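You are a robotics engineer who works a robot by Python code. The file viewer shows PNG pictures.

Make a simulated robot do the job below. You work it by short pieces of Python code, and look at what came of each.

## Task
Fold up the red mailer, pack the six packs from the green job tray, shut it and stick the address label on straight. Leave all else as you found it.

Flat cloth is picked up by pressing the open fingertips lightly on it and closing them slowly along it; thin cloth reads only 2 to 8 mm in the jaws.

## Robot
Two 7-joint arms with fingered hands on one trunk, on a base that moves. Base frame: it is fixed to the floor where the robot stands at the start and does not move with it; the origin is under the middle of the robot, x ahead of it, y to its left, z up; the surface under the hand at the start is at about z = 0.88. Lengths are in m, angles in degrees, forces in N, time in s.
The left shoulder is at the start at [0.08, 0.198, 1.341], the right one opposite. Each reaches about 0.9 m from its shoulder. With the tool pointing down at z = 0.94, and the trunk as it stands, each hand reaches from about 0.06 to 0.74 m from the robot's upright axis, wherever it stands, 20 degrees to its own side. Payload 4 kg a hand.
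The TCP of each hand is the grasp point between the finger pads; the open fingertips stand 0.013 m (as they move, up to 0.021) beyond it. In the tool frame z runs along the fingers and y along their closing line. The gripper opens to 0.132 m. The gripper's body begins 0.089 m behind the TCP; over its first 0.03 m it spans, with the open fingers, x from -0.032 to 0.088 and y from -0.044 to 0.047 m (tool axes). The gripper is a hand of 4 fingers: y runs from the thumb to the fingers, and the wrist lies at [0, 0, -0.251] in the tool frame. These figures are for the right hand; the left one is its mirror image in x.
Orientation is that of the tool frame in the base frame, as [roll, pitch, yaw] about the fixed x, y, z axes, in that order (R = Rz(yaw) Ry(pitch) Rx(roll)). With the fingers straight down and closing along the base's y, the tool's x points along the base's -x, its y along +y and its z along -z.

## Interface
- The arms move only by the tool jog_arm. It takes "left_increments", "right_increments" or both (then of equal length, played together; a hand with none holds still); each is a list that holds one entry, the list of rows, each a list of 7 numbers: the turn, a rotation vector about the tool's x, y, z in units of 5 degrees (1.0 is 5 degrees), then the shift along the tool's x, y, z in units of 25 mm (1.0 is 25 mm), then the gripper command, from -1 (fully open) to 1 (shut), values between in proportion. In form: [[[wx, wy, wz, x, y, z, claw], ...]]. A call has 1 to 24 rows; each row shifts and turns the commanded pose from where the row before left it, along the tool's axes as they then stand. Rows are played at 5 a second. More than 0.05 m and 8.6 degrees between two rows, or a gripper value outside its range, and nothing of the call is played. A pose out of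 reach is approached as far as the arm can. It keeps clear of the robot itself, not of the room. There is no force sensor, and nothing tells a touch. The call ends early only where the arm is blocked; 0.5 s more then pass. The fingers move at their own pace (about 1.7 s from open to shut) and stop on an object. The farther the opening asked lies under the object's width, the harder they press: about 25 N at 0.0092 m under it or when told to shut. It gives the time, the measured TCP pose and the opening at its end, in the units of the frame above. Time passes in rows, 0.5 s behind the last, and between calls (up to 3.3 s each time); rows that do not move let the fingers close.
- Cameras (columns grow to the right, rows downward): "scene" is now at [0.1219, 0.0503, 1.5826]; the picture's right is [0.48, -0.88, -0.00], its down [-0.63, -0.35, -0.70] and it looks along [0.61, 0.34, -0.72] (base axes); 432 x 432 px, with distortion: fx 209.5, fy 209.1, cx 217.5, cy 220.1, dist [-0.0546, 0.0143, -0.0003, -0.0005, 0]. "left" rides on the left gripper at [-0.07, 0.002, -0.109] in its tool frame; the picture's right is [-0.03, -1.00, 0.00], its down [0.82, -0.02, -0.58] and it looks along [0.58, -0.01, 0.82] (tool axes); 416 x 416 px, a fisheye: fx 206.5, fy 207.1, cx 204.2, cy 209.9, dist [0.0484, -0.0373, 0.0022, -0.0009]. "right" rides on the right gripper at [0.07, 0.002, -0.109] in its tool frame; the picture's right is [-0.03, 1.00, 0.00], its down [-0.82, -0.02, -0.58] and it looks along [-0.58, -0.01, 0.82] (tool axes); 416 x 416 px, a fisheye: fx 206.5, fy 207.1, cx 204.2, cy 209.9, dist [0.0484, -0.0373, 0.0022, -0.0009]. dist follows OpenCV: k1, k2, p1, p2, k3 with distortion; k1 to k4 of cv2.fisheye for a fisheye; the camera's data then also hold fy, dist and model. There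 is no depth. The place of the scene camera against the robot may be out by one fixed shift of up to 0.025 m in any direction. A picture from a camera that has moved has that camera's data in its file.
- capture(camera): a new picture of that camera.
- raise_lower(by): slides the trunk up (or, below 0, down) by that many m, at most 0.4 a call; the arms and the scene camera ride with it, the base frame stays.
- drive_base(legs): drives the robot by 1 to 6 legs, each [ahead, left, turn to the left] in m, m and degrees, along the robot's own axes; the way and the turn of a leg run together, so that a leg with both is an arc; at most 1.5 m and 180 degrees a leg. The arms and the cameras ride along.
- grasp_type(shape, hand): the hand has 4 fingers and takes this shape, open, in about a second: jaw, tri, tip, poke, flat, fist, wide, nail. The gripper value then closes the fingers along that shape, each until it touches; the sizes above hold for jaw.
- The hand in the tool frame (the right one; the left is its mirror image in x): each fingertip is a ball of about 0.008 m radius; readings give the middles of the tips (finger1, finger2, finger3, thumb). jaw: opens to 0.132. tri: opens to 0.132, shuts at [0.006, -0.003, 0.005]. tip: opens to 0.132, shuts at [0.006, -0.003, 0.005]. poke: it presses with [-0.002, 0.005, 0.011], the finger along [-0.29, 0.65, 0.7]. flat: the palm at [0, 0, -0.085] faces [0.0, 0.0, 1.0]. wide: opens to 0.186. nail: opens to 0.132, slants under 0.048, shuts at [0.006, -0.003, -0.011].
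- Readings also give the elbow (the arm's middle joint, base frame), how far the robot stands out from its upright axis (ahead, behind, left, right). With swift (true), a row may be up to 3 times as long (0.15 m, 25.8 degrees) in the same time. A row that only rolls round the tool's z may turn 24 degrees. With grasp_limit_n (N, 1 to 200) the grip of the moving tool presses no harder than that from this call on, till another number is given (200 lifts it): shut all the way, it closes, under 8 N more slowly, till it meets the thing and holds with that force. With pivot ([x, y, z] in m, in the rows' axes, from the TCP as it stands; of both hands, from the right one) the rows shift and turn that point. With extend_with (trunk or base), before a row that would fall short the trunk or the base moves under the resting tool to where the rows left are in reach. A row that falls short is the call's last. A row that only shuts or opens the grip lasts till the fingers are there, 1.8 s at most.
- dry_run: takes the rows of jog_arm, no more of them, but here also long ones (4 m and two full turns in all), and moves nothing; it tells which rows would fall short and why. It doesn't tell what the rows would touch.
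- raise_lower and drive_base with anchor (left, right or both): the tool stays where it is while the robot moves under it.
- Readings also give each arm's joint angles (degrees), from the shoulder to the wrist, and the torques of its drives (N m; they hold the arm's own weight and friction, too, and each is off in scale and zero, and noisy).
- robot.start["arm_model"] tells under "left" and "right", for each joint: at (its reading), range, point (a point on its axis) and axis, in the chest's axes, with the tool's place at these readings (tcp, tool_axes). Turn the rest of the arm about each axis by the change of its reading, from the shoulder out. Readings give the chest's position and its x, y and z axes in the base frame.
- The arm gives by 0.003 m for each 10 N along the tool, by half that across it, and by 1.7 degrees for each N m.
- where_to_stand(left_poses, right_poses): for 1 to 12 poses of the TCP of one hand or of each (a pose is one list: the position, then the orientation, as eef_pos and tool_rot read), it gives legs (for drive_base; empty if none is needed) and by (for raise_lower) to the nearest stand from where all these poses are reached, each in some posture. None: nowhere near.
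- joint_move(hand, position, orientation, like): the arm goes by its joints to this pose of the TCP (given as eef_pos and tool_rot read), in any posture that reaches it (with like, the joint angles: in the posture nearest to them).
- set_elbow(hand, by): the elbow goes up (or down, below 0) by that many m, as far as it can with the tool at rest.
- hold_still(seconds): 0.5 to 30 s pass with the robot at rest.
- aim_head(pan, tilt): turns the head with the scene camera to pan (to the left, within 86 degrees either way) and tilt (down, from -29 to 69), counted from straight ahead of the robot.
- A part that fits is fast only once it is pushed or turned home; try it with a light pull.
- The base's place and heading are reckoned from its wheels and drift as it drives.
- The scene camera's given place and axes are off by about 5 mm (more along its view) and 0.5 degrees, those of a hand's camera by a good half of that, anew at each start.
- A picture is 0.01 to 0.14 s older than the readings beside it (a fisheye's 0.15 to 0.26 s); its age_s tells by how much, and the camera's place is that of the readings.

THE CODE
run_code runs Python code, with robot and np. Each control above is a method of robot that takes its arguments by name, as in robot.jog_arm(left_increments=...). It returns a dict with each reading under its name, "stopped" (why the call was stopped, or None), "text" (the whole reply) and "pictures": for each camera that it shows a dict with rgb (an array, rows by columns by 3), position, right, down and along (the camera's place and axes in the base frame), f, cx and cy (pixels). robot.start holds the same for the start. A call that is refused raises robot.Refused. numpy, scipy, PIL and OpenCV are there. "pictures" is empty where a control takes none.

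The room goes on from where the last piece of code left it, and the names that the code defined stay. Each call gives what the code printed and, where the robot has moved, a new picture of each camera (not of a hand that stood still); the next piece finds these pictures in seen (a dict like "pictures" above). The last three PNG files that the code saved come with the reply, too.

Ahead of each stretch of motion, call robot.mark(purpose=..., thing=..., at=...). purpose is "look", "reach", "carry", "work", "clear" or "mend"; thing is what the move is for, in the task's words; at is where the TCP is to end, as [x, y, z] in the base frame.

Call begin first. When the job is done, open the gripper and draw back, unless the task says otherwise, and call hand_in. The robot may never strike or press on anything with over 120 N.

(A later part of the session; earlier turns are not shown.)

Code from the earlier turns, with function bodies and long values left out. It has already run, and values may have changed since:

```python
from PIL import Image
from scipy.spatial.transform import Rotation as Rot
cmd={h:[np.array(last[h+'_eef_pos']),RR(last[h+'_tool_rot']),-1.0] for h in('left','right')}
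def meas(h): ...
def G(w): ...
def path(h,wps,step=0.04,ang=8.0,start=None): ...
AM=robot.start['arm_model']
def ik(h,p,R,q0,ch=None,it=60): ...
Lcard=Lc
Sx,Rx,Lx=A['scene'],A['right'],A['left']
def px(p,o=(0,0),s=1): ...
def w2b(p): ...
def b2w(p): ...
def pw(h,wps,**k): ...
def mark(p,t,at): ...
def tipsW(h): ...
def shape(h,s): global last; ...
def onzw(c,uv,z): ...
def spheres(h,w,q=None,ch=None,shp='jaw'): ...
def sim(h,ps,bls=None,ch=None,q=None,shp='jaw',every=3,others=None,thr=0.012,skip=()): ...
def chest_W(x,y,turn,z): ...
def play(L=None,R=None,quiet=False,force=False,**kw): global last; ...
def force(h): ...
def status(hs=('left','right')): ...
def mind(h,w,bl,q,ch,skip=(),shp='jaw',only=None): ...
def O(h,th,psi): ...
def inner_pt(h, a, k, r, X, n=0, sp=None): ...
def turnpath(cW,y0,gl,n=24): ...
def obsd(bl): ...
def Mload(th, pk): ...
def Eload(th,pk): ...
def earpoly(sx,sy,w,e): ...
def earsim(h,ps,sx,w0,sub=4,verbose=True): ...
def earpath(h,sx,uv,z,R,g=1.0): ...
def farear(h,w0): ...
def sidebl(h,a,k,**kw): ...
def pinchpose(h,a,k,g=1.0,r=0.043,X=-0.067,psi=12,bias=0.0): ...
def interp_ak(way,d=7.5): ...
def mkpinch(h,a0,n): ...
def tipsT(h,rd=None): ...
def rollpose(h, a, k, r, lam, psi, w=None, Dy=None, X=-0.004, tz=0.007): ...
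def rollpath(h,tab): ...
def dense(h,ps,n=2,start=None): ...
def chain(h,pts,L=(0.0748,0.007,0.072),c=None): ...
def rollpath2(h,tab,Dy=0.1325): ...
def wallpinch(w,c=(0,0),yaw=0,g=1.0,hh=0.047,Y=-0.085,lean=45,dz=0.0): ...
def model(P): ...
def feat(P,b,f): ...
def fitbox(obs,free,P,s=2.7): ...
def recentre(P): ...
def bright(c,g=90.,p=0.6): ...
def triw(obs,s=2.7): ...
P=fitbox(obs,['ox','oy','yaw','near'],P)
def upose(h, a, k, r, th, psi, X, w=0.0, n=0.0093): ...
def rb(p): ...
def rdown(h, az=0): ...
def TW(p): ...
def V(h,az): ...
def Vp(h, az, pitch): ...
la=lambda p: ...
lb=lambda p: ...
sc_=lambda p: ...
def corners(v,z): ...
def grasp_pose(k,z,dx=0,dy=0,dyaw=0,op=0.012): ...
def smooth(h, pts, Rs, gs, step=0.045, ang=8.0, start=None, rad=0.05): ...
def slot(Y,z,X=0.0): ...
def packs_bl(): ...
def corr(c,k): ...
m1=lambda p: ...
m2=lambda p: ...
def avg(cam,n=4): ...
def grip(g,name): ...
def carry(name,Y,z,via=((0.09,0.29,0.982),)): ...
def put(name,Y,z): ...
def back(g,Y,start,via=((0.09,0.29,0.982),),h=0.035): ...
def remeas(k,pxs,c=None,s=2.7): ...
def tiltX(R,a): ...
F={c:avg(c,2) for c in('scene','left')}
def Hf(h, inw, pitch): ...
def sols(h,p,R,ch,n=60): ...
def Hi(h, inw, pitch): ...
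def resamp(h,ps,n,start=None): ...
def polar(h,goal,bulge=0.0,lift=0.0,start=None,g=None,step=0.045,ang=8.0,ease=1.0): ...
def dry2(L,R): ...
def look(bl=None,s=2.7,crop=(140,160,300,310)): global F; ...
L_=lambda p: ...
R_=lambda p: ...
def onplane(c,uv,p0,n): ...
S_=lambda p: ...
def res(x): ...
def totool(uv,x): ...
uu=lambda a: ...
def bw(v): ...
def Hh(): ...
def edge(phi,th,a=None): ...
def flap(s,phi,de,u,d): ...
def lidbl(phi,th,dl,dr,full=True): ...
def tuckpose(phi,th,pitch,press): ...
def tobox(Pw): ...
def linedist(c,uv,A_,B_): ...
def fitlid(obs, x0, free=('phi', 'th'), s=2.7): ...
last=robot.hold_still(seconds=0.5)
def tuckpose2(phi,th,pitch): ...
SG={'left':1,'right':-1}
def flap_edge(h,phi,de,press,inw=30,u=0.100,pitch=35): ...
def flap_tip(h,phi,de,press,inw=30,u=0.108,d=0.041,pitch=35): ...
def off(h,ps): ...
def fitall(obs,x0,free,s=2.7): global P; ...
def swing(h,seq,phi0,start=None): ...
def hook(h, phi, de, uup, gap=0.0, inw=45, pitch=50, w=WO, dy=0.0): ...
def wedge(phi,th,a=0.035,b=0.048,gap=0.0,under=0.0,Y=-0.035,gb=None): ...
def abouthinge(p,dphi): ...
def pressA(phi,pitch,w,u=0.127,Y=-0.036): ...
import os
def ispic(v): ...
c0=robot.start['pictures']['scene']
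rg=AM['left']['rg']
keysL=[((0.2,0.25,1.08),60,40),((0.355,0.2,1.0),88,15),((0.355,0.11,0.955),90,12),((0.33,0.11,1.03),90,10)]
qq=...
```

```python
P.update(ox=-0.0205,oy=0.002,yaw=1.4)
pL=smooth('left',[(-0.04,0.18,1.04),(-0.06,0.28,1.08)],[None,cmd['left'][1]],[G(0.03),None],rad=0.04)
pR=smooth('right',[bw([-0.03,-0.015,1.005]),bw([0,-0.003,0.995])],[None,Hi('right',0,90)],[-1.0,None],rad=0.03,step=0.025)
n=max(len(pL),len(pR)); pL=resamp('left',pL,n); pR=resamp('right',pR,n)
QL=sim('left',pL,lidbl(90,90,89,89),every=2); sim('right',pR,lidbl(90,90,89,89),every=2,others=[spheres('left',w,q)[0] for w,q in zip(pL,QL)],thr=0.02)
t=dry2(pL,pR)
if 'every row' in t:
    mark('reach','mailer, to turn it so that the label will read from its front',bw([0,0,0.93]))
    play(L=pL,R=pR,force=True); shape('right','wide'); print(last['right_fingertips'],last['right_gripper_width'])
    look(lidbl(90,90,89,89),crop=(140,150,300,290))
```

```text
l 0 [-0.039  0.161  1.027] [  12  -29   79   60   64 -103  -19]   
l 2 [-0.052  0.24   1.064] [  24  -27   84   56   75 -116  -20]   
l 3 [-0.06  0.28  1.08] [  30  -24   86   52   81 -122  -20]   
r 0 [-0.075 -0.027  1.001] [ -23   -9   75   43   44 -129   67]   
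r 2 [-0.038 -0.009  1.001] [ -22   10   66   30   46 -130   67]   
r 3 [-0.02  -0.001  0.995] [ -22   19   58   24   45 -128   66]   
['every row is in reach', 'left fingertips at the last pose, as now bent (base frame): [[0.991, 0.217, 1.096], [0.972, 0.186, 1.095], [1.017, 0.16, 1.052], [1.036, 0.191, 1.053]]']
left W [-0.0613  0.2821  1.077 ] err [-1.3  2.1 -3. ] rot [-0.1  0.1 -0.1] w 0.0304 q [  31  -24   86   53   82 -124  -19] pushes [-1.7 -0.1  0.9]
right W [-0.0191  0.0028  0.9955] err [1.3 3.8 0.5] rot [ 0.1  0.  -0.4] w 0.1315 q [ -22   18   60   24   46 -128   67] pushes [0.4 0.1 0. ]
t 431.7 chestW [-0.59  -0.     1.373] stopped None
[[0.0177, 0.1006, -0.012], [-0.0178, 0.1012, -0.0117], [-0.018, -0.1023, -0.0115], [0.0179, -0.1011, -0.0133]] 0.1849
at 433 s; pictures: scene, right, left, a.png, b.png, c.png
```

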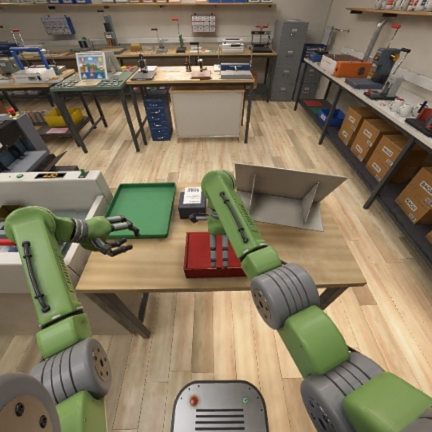

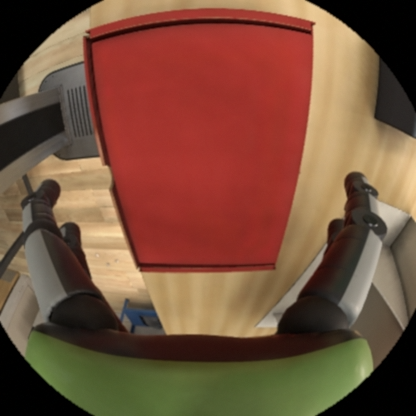

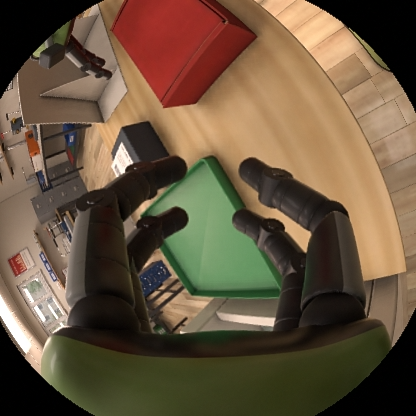

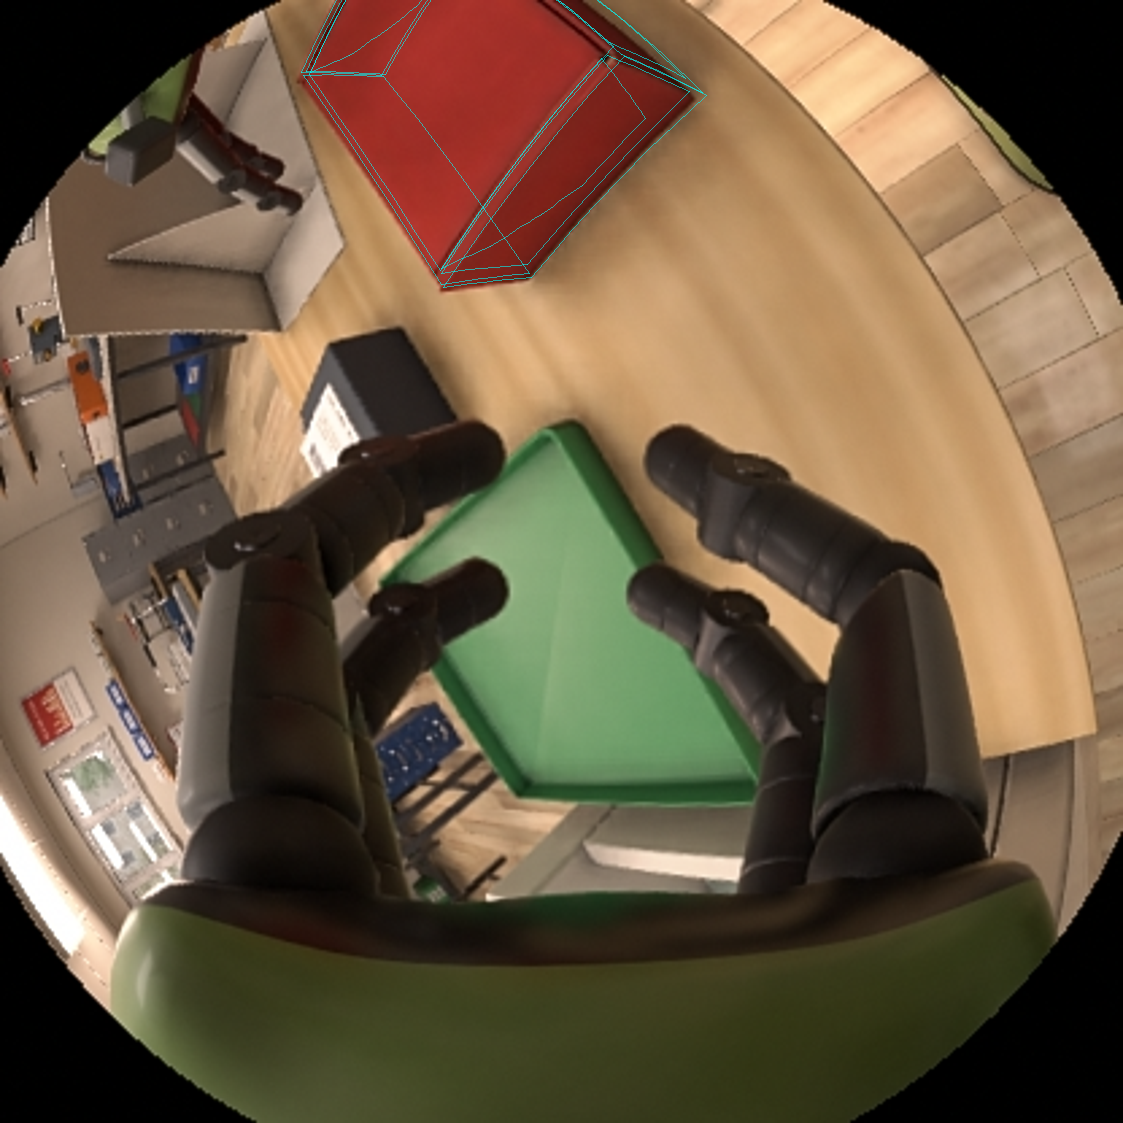

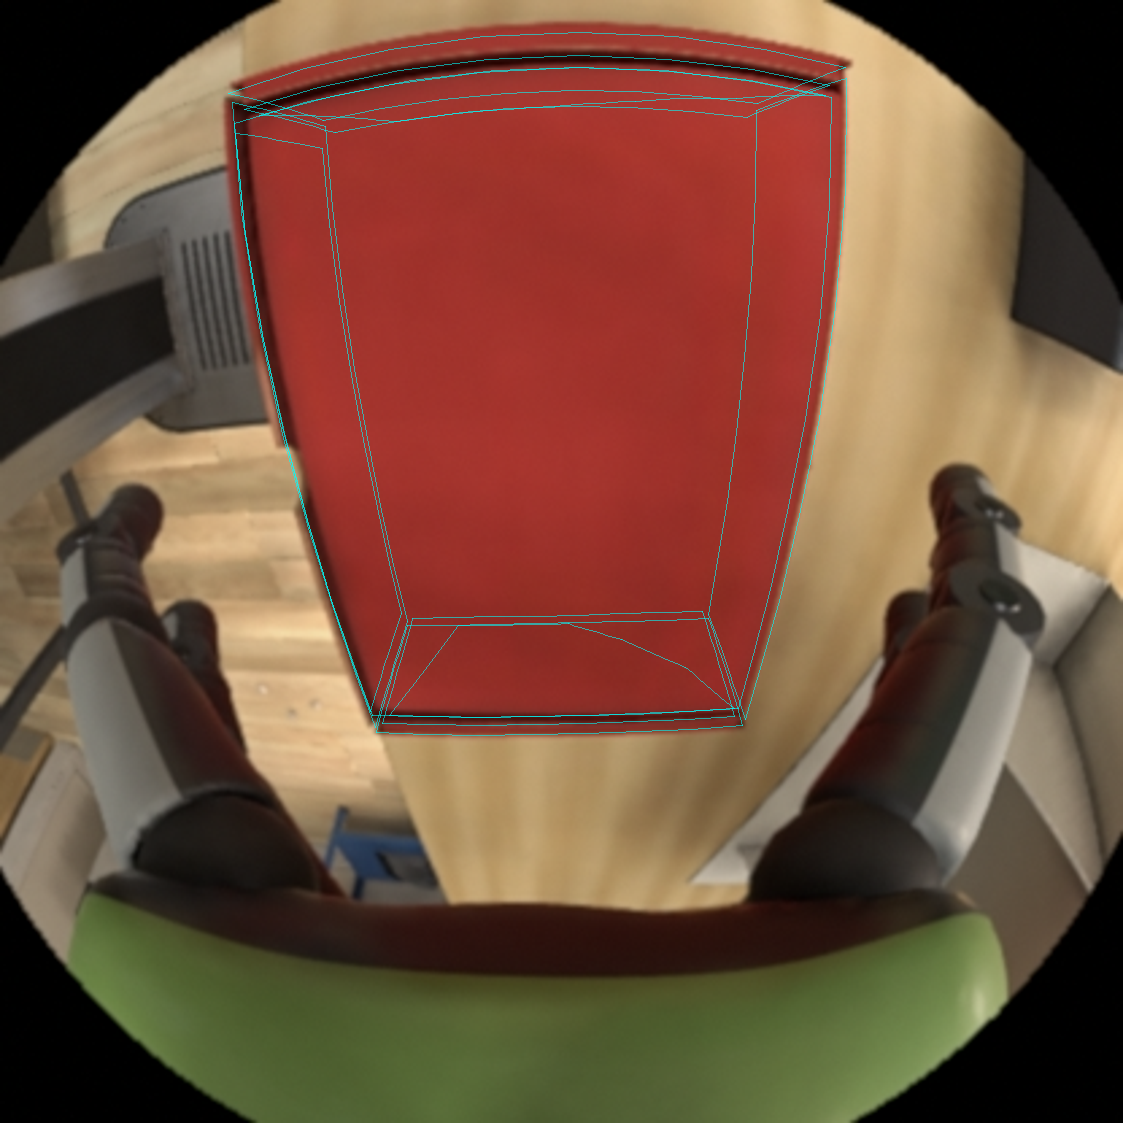

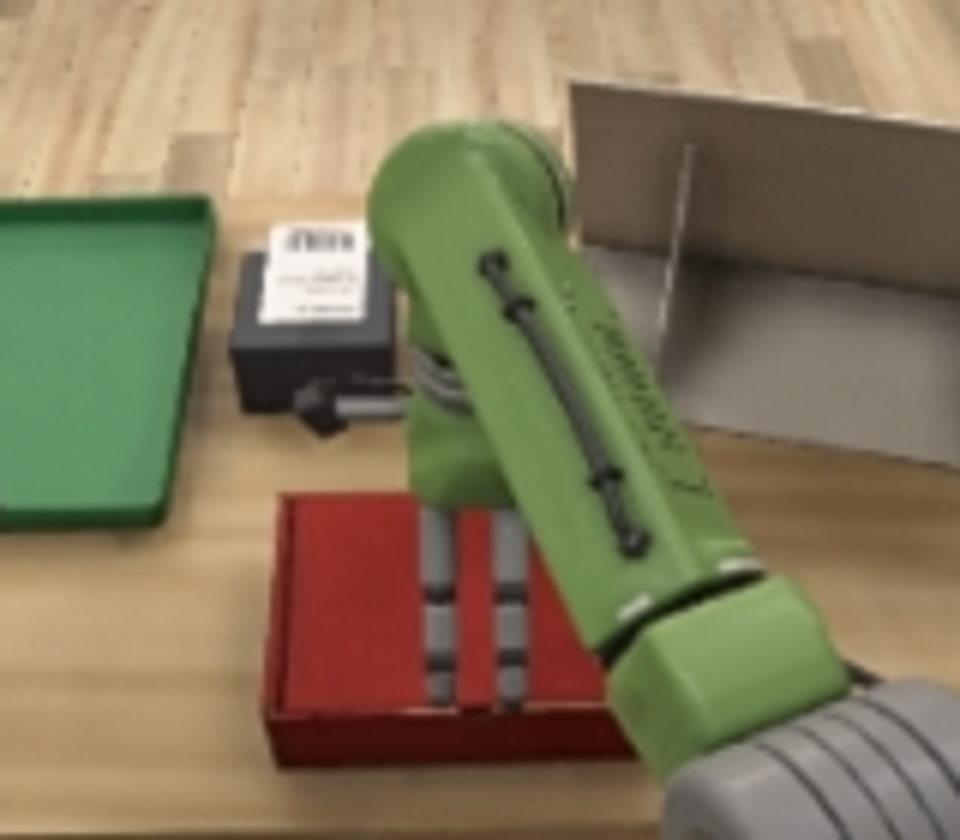

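```python
p,R=meas('right'); c=F['right']
for uv,x in[((995,510),0.028),((998,595),0.03),((80,545),0.028),((958,492),0.018),((133,512),0.018)]: print(uv,totool(uv,x))
for uv in[(229,98),(849,63),(372,728),(745,725),(278,445),(818,400)]: print(tobox(onzw(c,px(uv,s=2.7),0.955)).round(4))
print(tobox(b2w(p)).round(4))
```

```text
(995, 510) [ 0.028   0.0875 -0.032 ]
(998, 595) [ 0.03    0.0641 -0.0603]
(80, 545) [ 0.028  -0.0928 -0.0378]
(958, 492) [ 0.018   0.1007 -0.0054]
(133, 512) [ 0.018  -0.1064 -0.0064]
[-0.0816  0.1212  0.955 ]
[0.083  0.1248 0.955 ]
[-0.0826 -0.1188  0.955 ]
[ 0.0828 -0.122   0.955 ]
[-0.0832  0.0143  0.955 ]
[0.0804 0.0235 0.955 ]
[0.0011 0.0005 0.9957]
at 433 s; pictures: none, as the robot has not moved
```

```python
a=b2w(cmd['right'][0]); tg=np.array([a[0]-0.0015,a[1],0.9385])
ps=pw('right',[(tg+[0,0,0.022],None,None,{'n':1}),(tg,None,None,{'n':2}),(None,None,None,{'n':1}),(None,None,1.0,{'n':1})])
play(R=ps,grasp_limit_n=10); print(last['right_fingertips']); look(None,crop=(140,150,300,290))
```

```text
right W [-0.0213  0.0032  0.9405] err [0.7 4.2 2. ] rot [ 0.1 -0.1 -0.4] w 0.1649 q [ -22   18   53   26   40 -119   62] pushes [-3. -0. -3.]
t 435.2 chestW [-0.59  -0.     1.373] stopped None
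[[0.0179, 0.0872, -0.0028], [-0.0186, 0.0881, -0.0038], [-0.0181, -0.0895, -0.0049], [0.0184, -0.0881, -0.0047]]
at 435 s; pictures: scene, right, a.png, b.png, c.png
```

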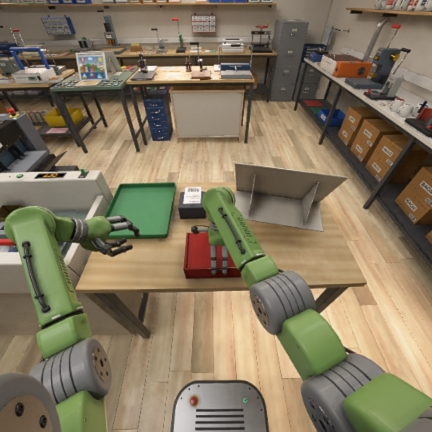

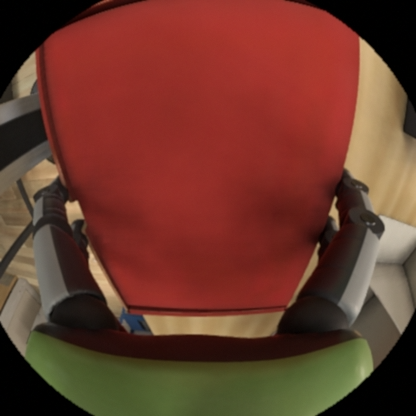

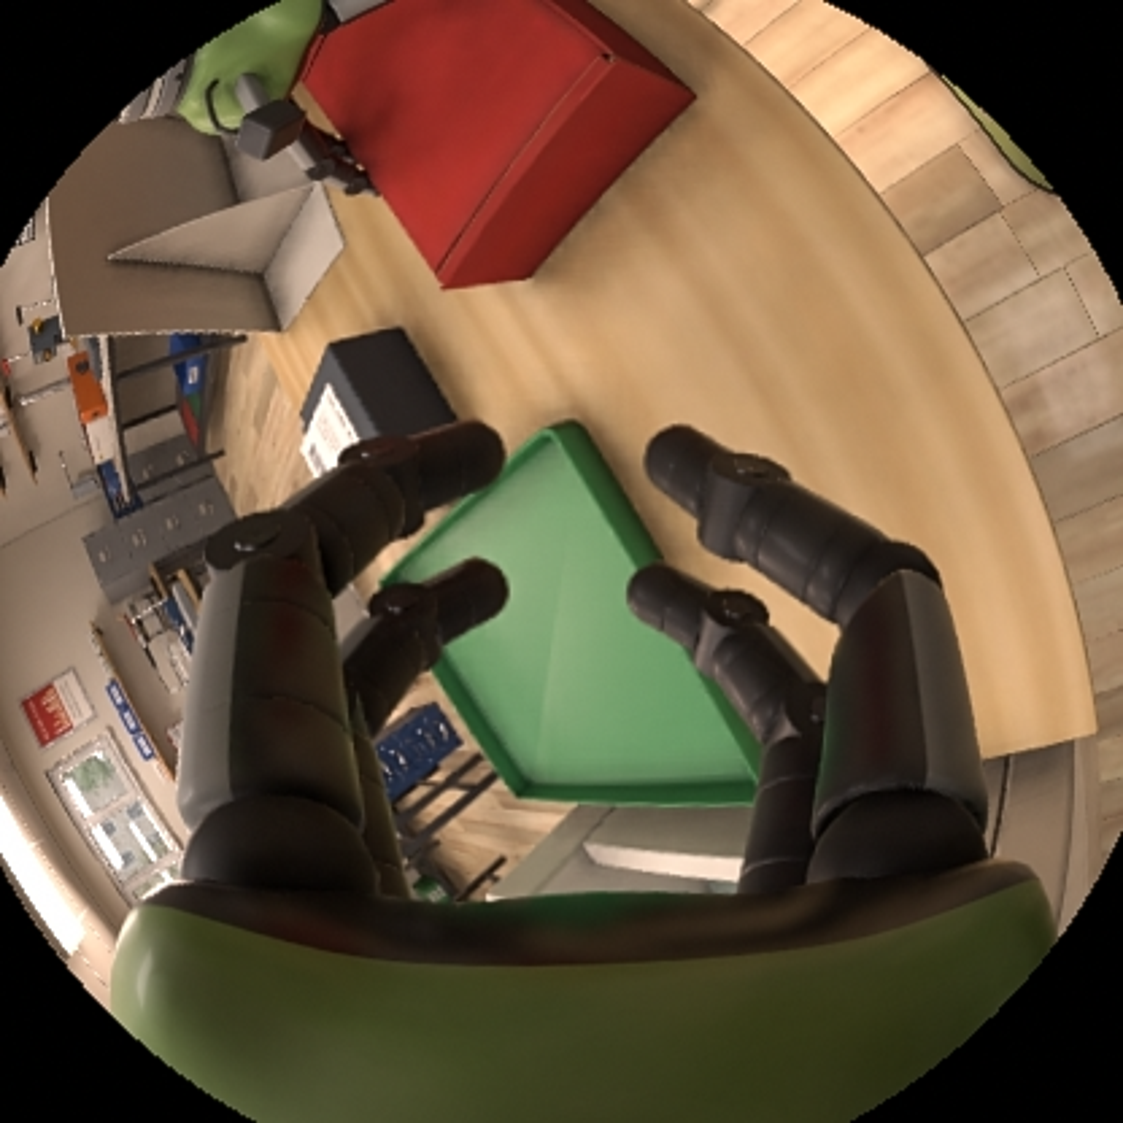

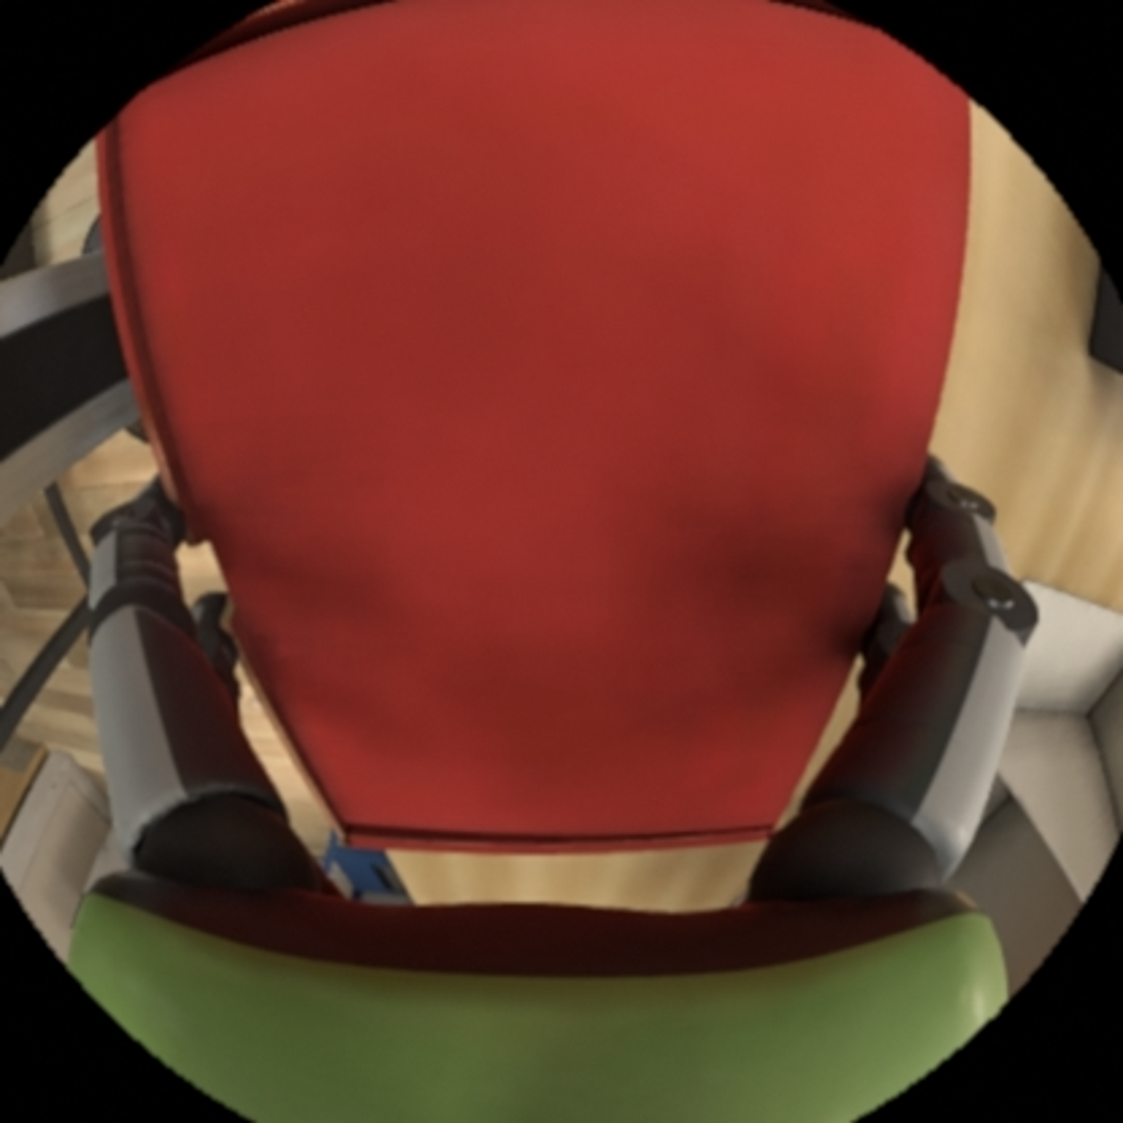

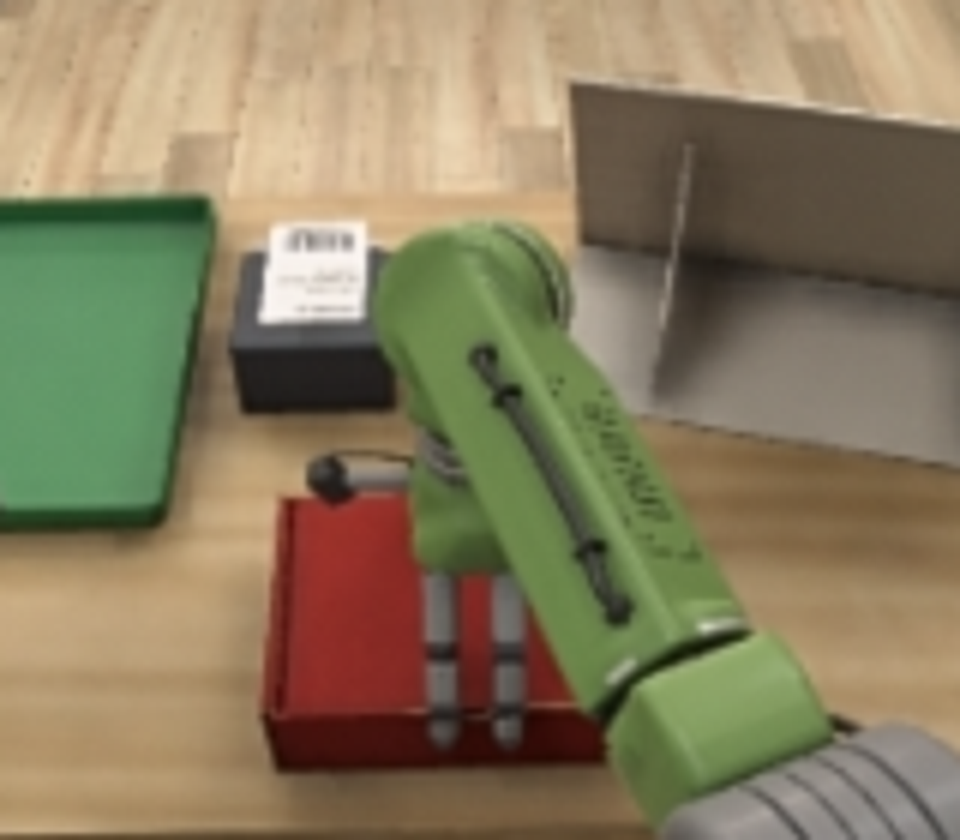

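```python
a=cmd['right']; pa=b2w(a[0]); up=w2b(pa+[0.006,0,0.008])
ps=[[up,a[1],1.0]]
tot=178.8; st=np.array([5,10,14,15,15,15,15,15,15,15,15,14,10,5.]); st*=tot/st.sum()
for x in np.cumsum(st): ps.append([up,Rot.from_euler('z',x,degrees=True)*a[1],1.0])
ps.append([w2b(pa+[0.008,0,0.0005]),ps[-1][1],1.0])
mark('carry','mailer, turned so that the label will read from its front',pa+[0.008,0,0])
play(R=ps); print(last['right_fingertips']); look(None,crop=(140,150,300,290))
```

```text
right W [-0.0127  0.0029  0.9406] err [1.2 3.9 1.6] rot [ 0.2 -0.2 -0.4] w 0.1637 q [ -22   26   30   48   47 -130 -111] pushes [ 1.9  0.2 -0.9]
t 439.0 chestW [-0.59  -0.     1.373] stopped None
[[0.0179, 0.0872, -0.0028], [-0.0182, 0.0873, -0.0052], [-0.0176, -0.0877, -0.0037], [0.018, -0.0865, -0.0043]]
at 439 s; pictures: scene, right, a.png, b.png, c.png
```

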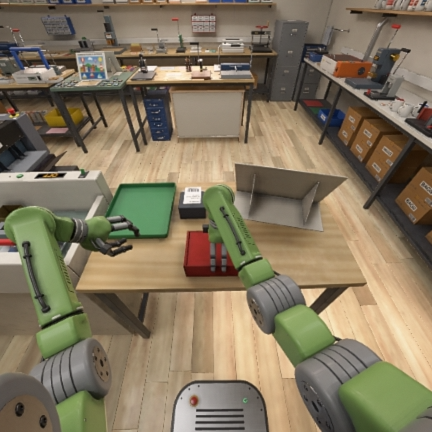

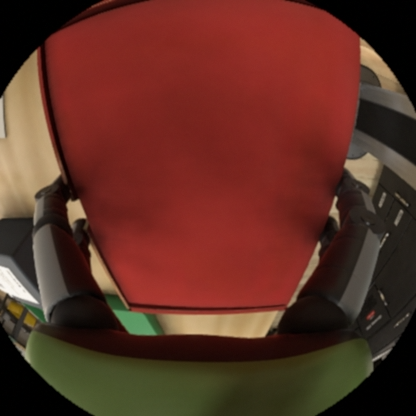

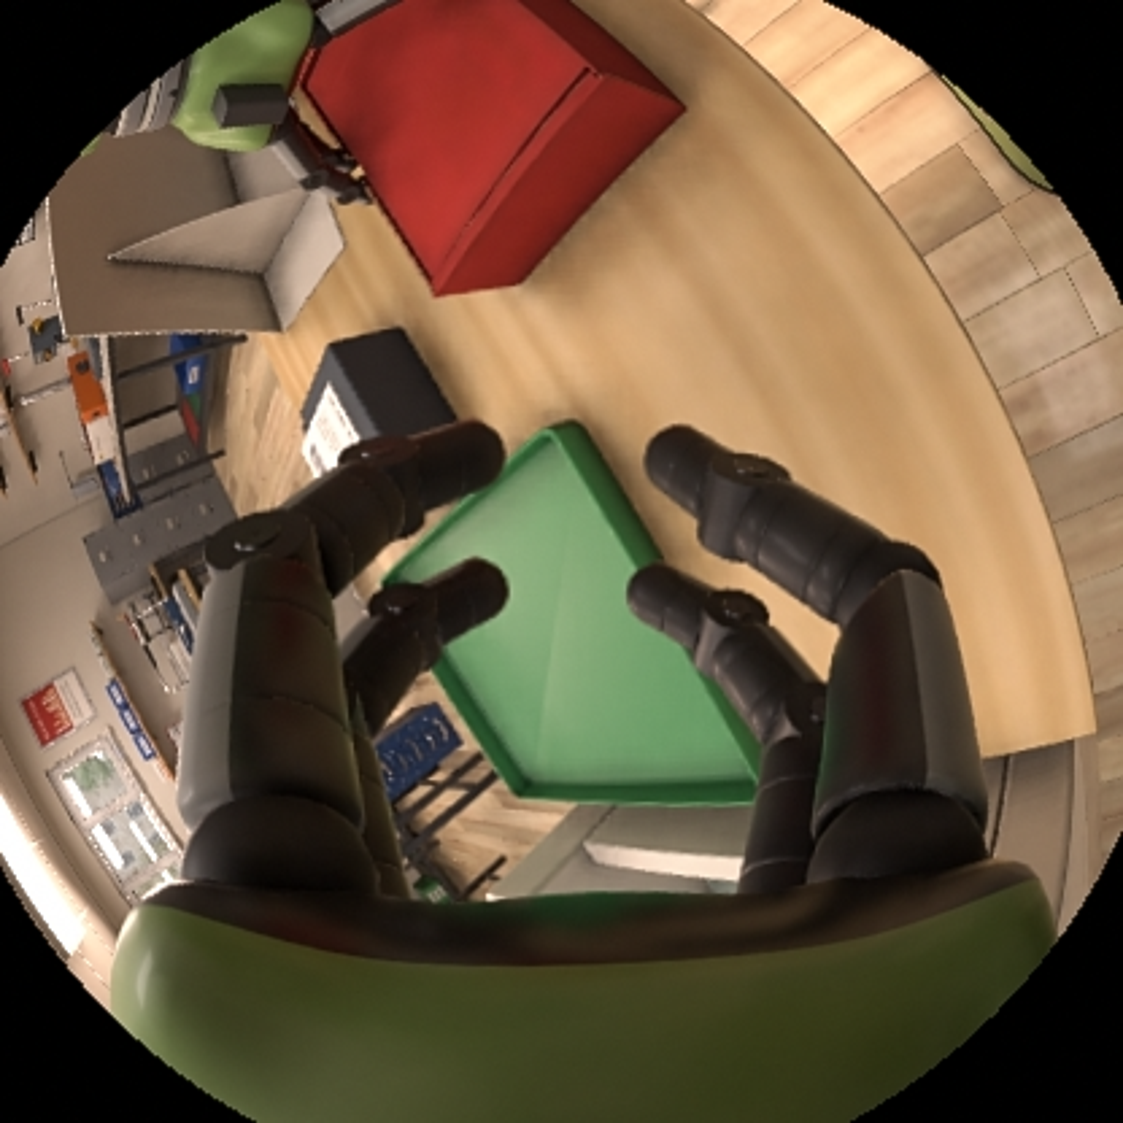

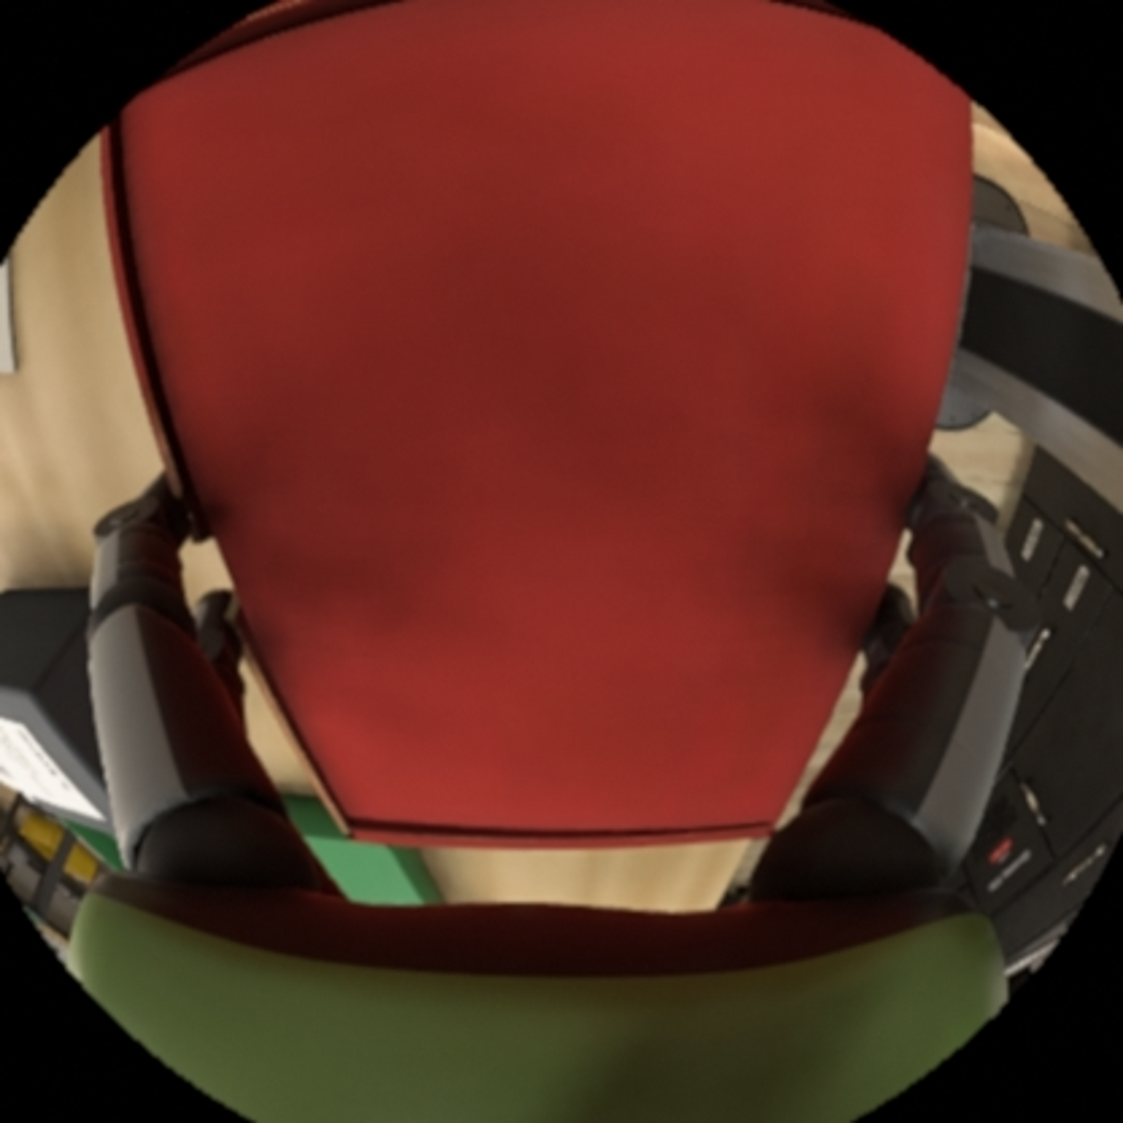

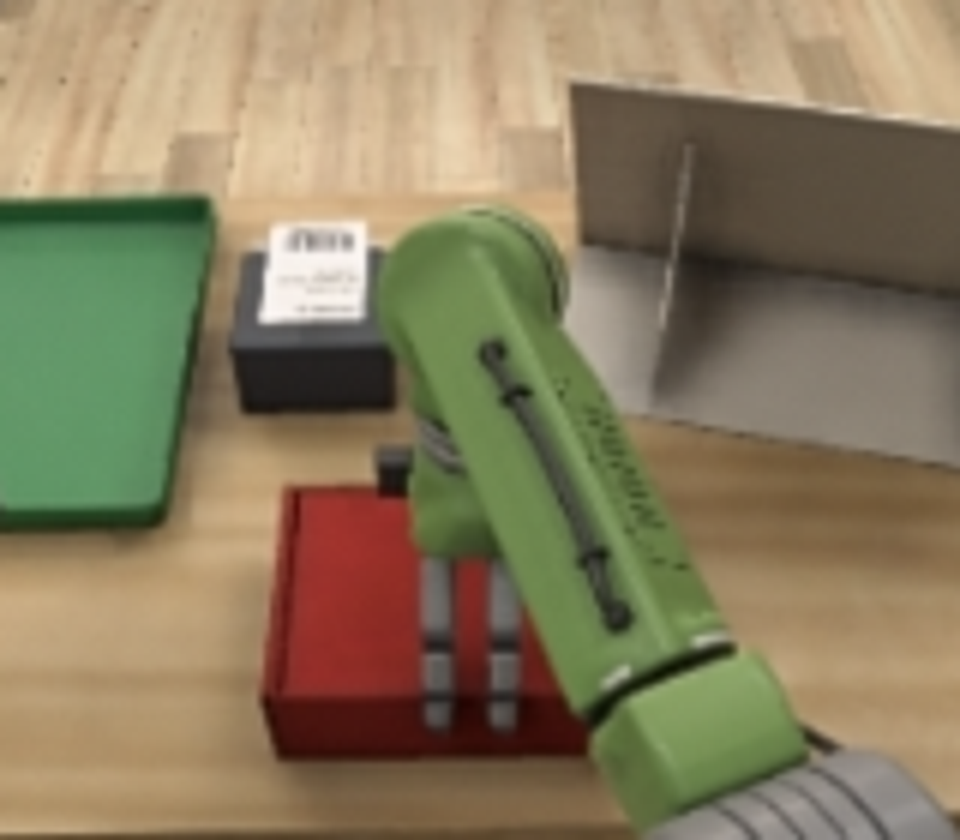

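```python
G2=lambda w: float(np.clip(1-2*w/0.186,-1,1))
a=cmd['right']; pa=b2w(a[0])
ps=path('right',[(None,None,-1.0,{'n':1})])
ps+=smooth('right',[pa+[0,0,0.06],(-0.10,-0.05,1.06),(-0.19,-0.11,1.08)],[a[1],None,a[1]],[None,G2(0.0),None],start=ps[-1],rad=0.04)
sim('right',ps,None,every=2)
mark('clear','mailer',(-0.19,-0.11,1.08))
ok=play(R=ps,grasp_limit_n=200)
P.update(ox=-0.0125,oy=0.004,yaw=0.0)
# where the hands will ride to
def ride(p,x,y,t):
    c=b2w(last['chest position']); return np.r_[Rot.from_euler('z',t,degrees=True).apply([p[0]-c[0],p[1]-c[1],0])[:2]+[x,y],p[2]]
for h in SG: print(h,ride(b2w(cmd[h][0]),-0.275,0.12,-20).round(3))
look(lidbl(90,90,89,89),crop=(140,150,300,290))
```

```text
r 0 [-0.014 -0.001  0.939] [ -22   26   30   48   47 -129 -112]   
r 2 [-0.033 -0.012  1.012] [ -21   19   47   48   61 -149  -98]   
r 4 [-0.092 -0.046  1.052] [ -20   -3   77   45   74 -164  -86]   
r 6 [-0.157 -0.088  1.073] [ -17  -30   95   56   74 -164  -89] SHORT 0.009 2.8  
r 7 [-0.19 -0.11  1.08] [ -15  -43   95   72   74 -164  -90] SHORT 0.015 5.8  
DRY right right hand would fall short: row 7, 8 (row 7: joint 3, 6 at its end (1 is at the shoulder); short by 0.022 m and 0.0 degrees; the last pose is in reach with the trunk moved by 0.05 m; with extend_with the robot looks for a place from which the rows are in reach)
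not played
left [0.319 0.202 1.08 ]
right [ 0.266 -0.078  0.939]
at 439 s; pictures: scene, a.png, b.png, c.png
```

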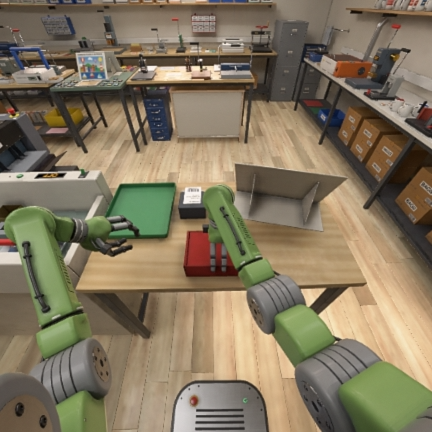

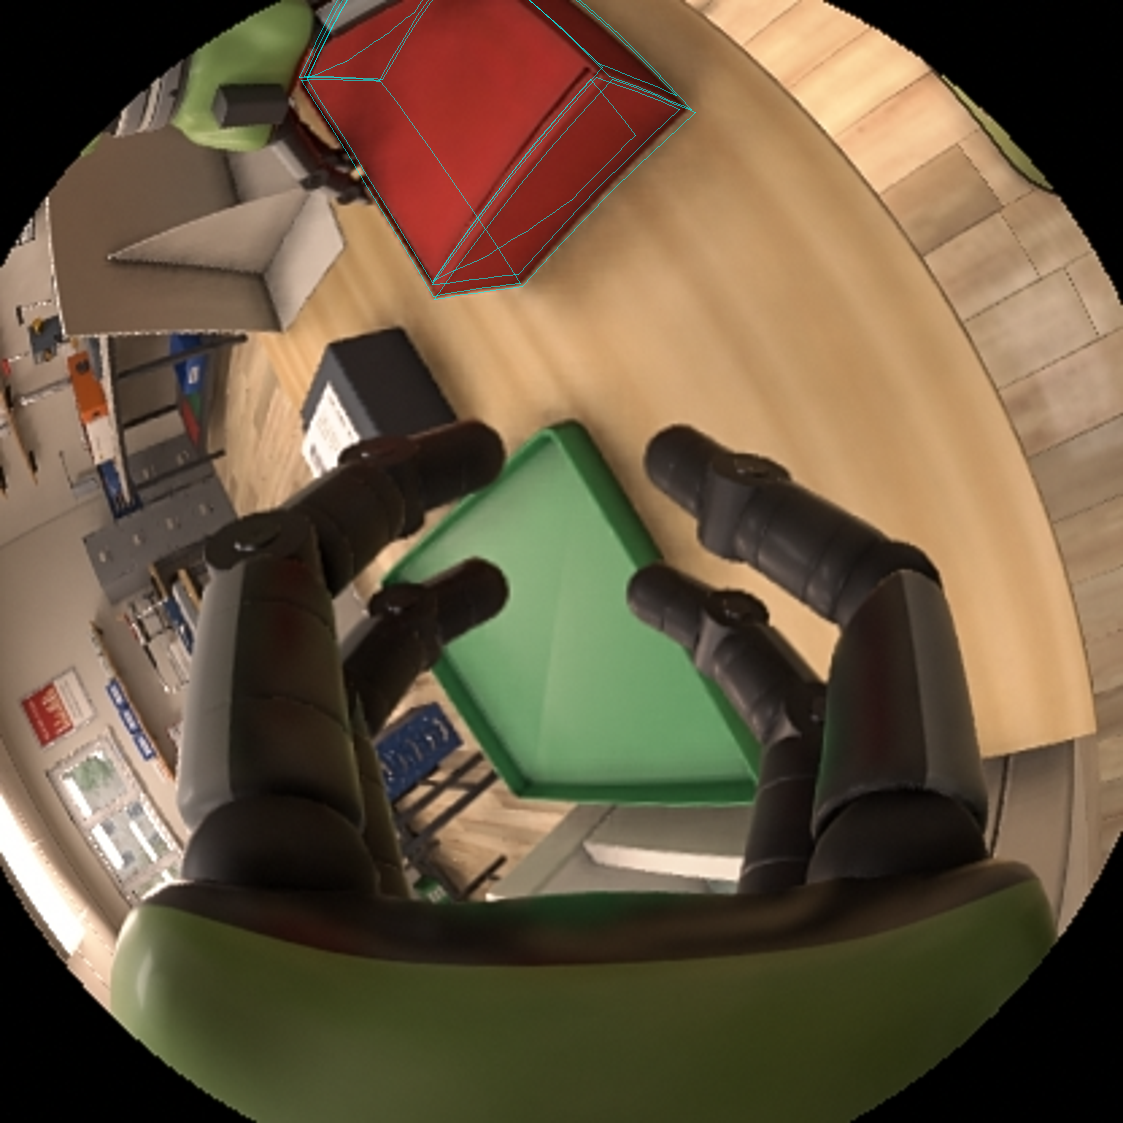

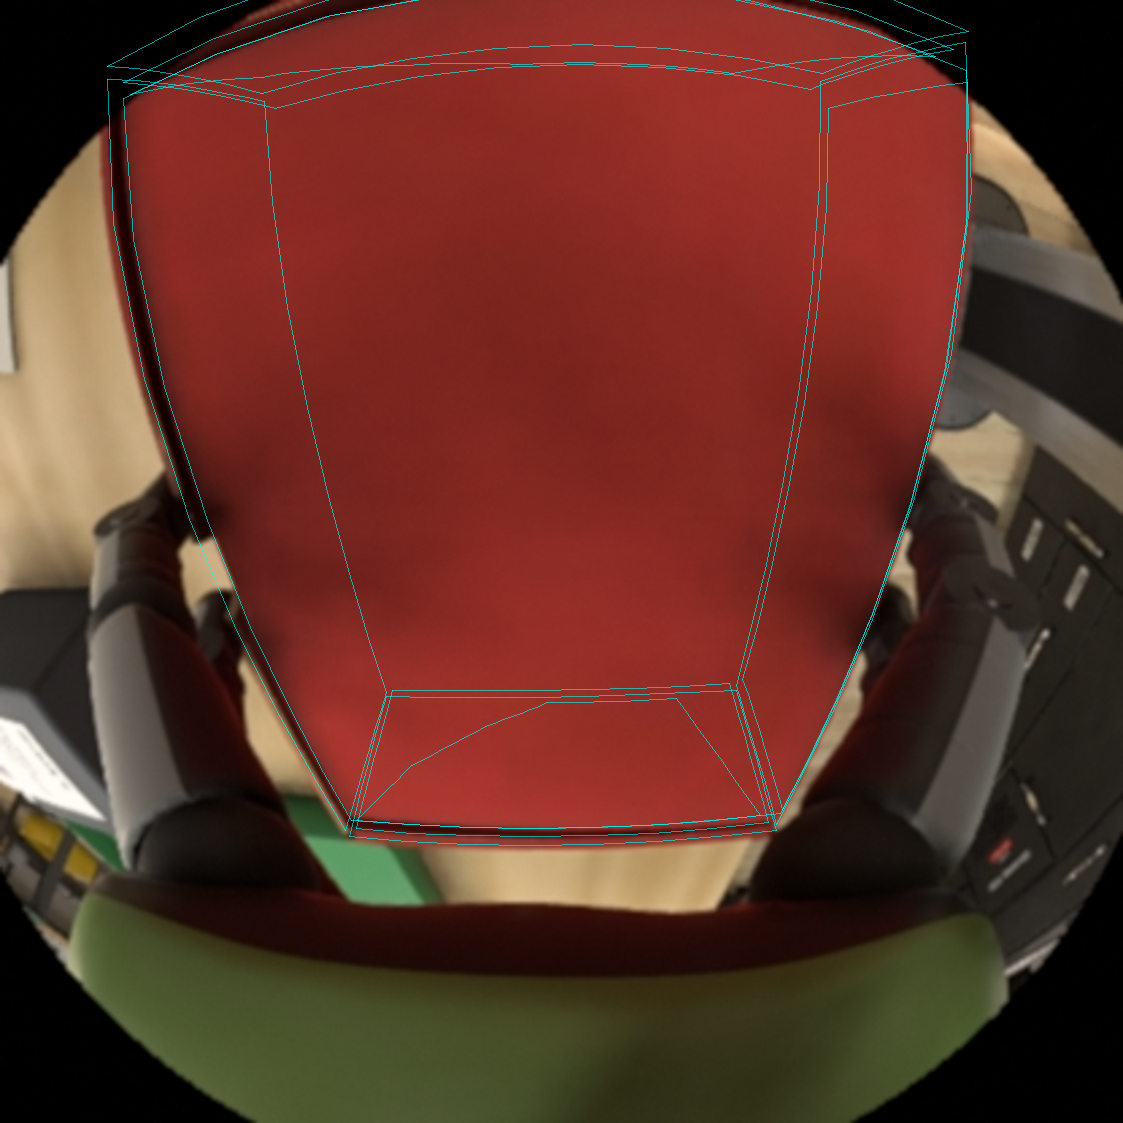

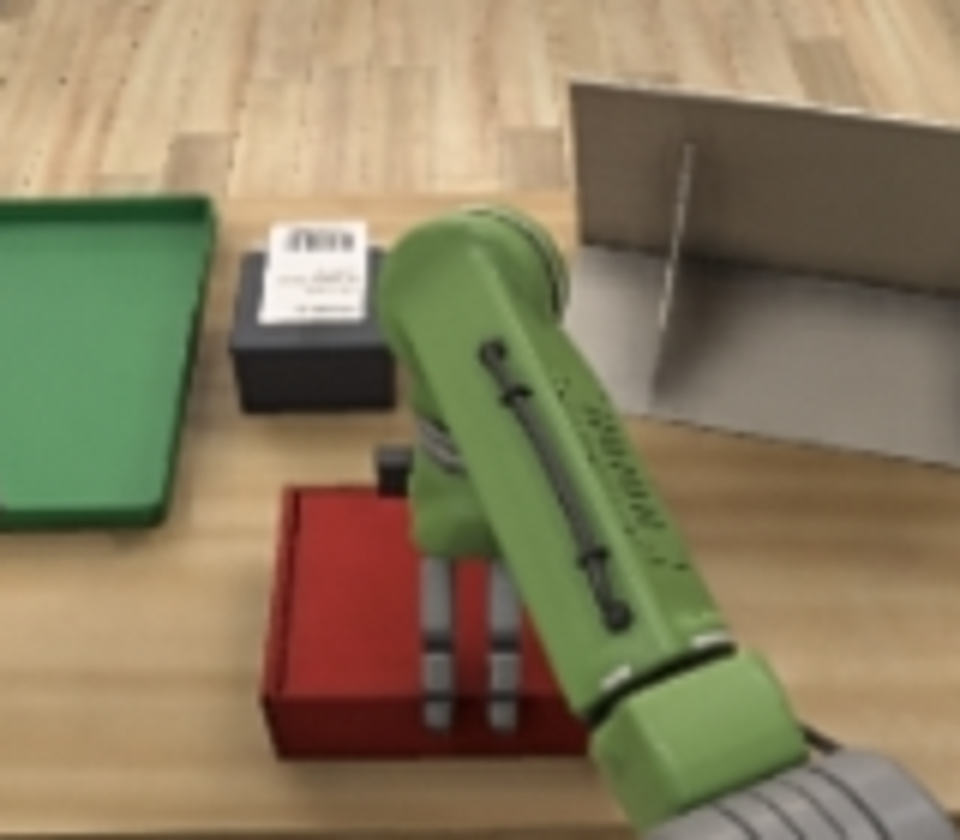

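```python
import inspect
status()
look(lidbl(90,90,89,89))
print(tipsW('right'))
```

```text
left W [-0.0618  0.2819  1.0772] err [-1.8  1.9 -2.8] rot [-0.1  0.1 -0.1] w 0.0304 q [  31  -24   86   53   82 -124  -19] pushes [ 1.3  0.3 -0.8]
right W [-0.0127  0.0029  0.9406] err [1.2 3.9 1.6] rot [ 0.2 -0.2 -0.4] w 0.1637 q [ -22   26   30   48   47 -130 -111] pushes [ 1.9  0.2 -0.9]
t 439.0 chestW [-0.59  -0.     1.373] stopped None
[[-0.09998731 -0.01469858  0.9430331 ]
 [-0.0999697   0.02139299  0.94555873]
 [ 0.07503132  0.02018522  0.94466752]
 [ 0.07370496 -0.01541223  0.94513906]]
at 439 s; pictures: a.png, b.png, c.png
```

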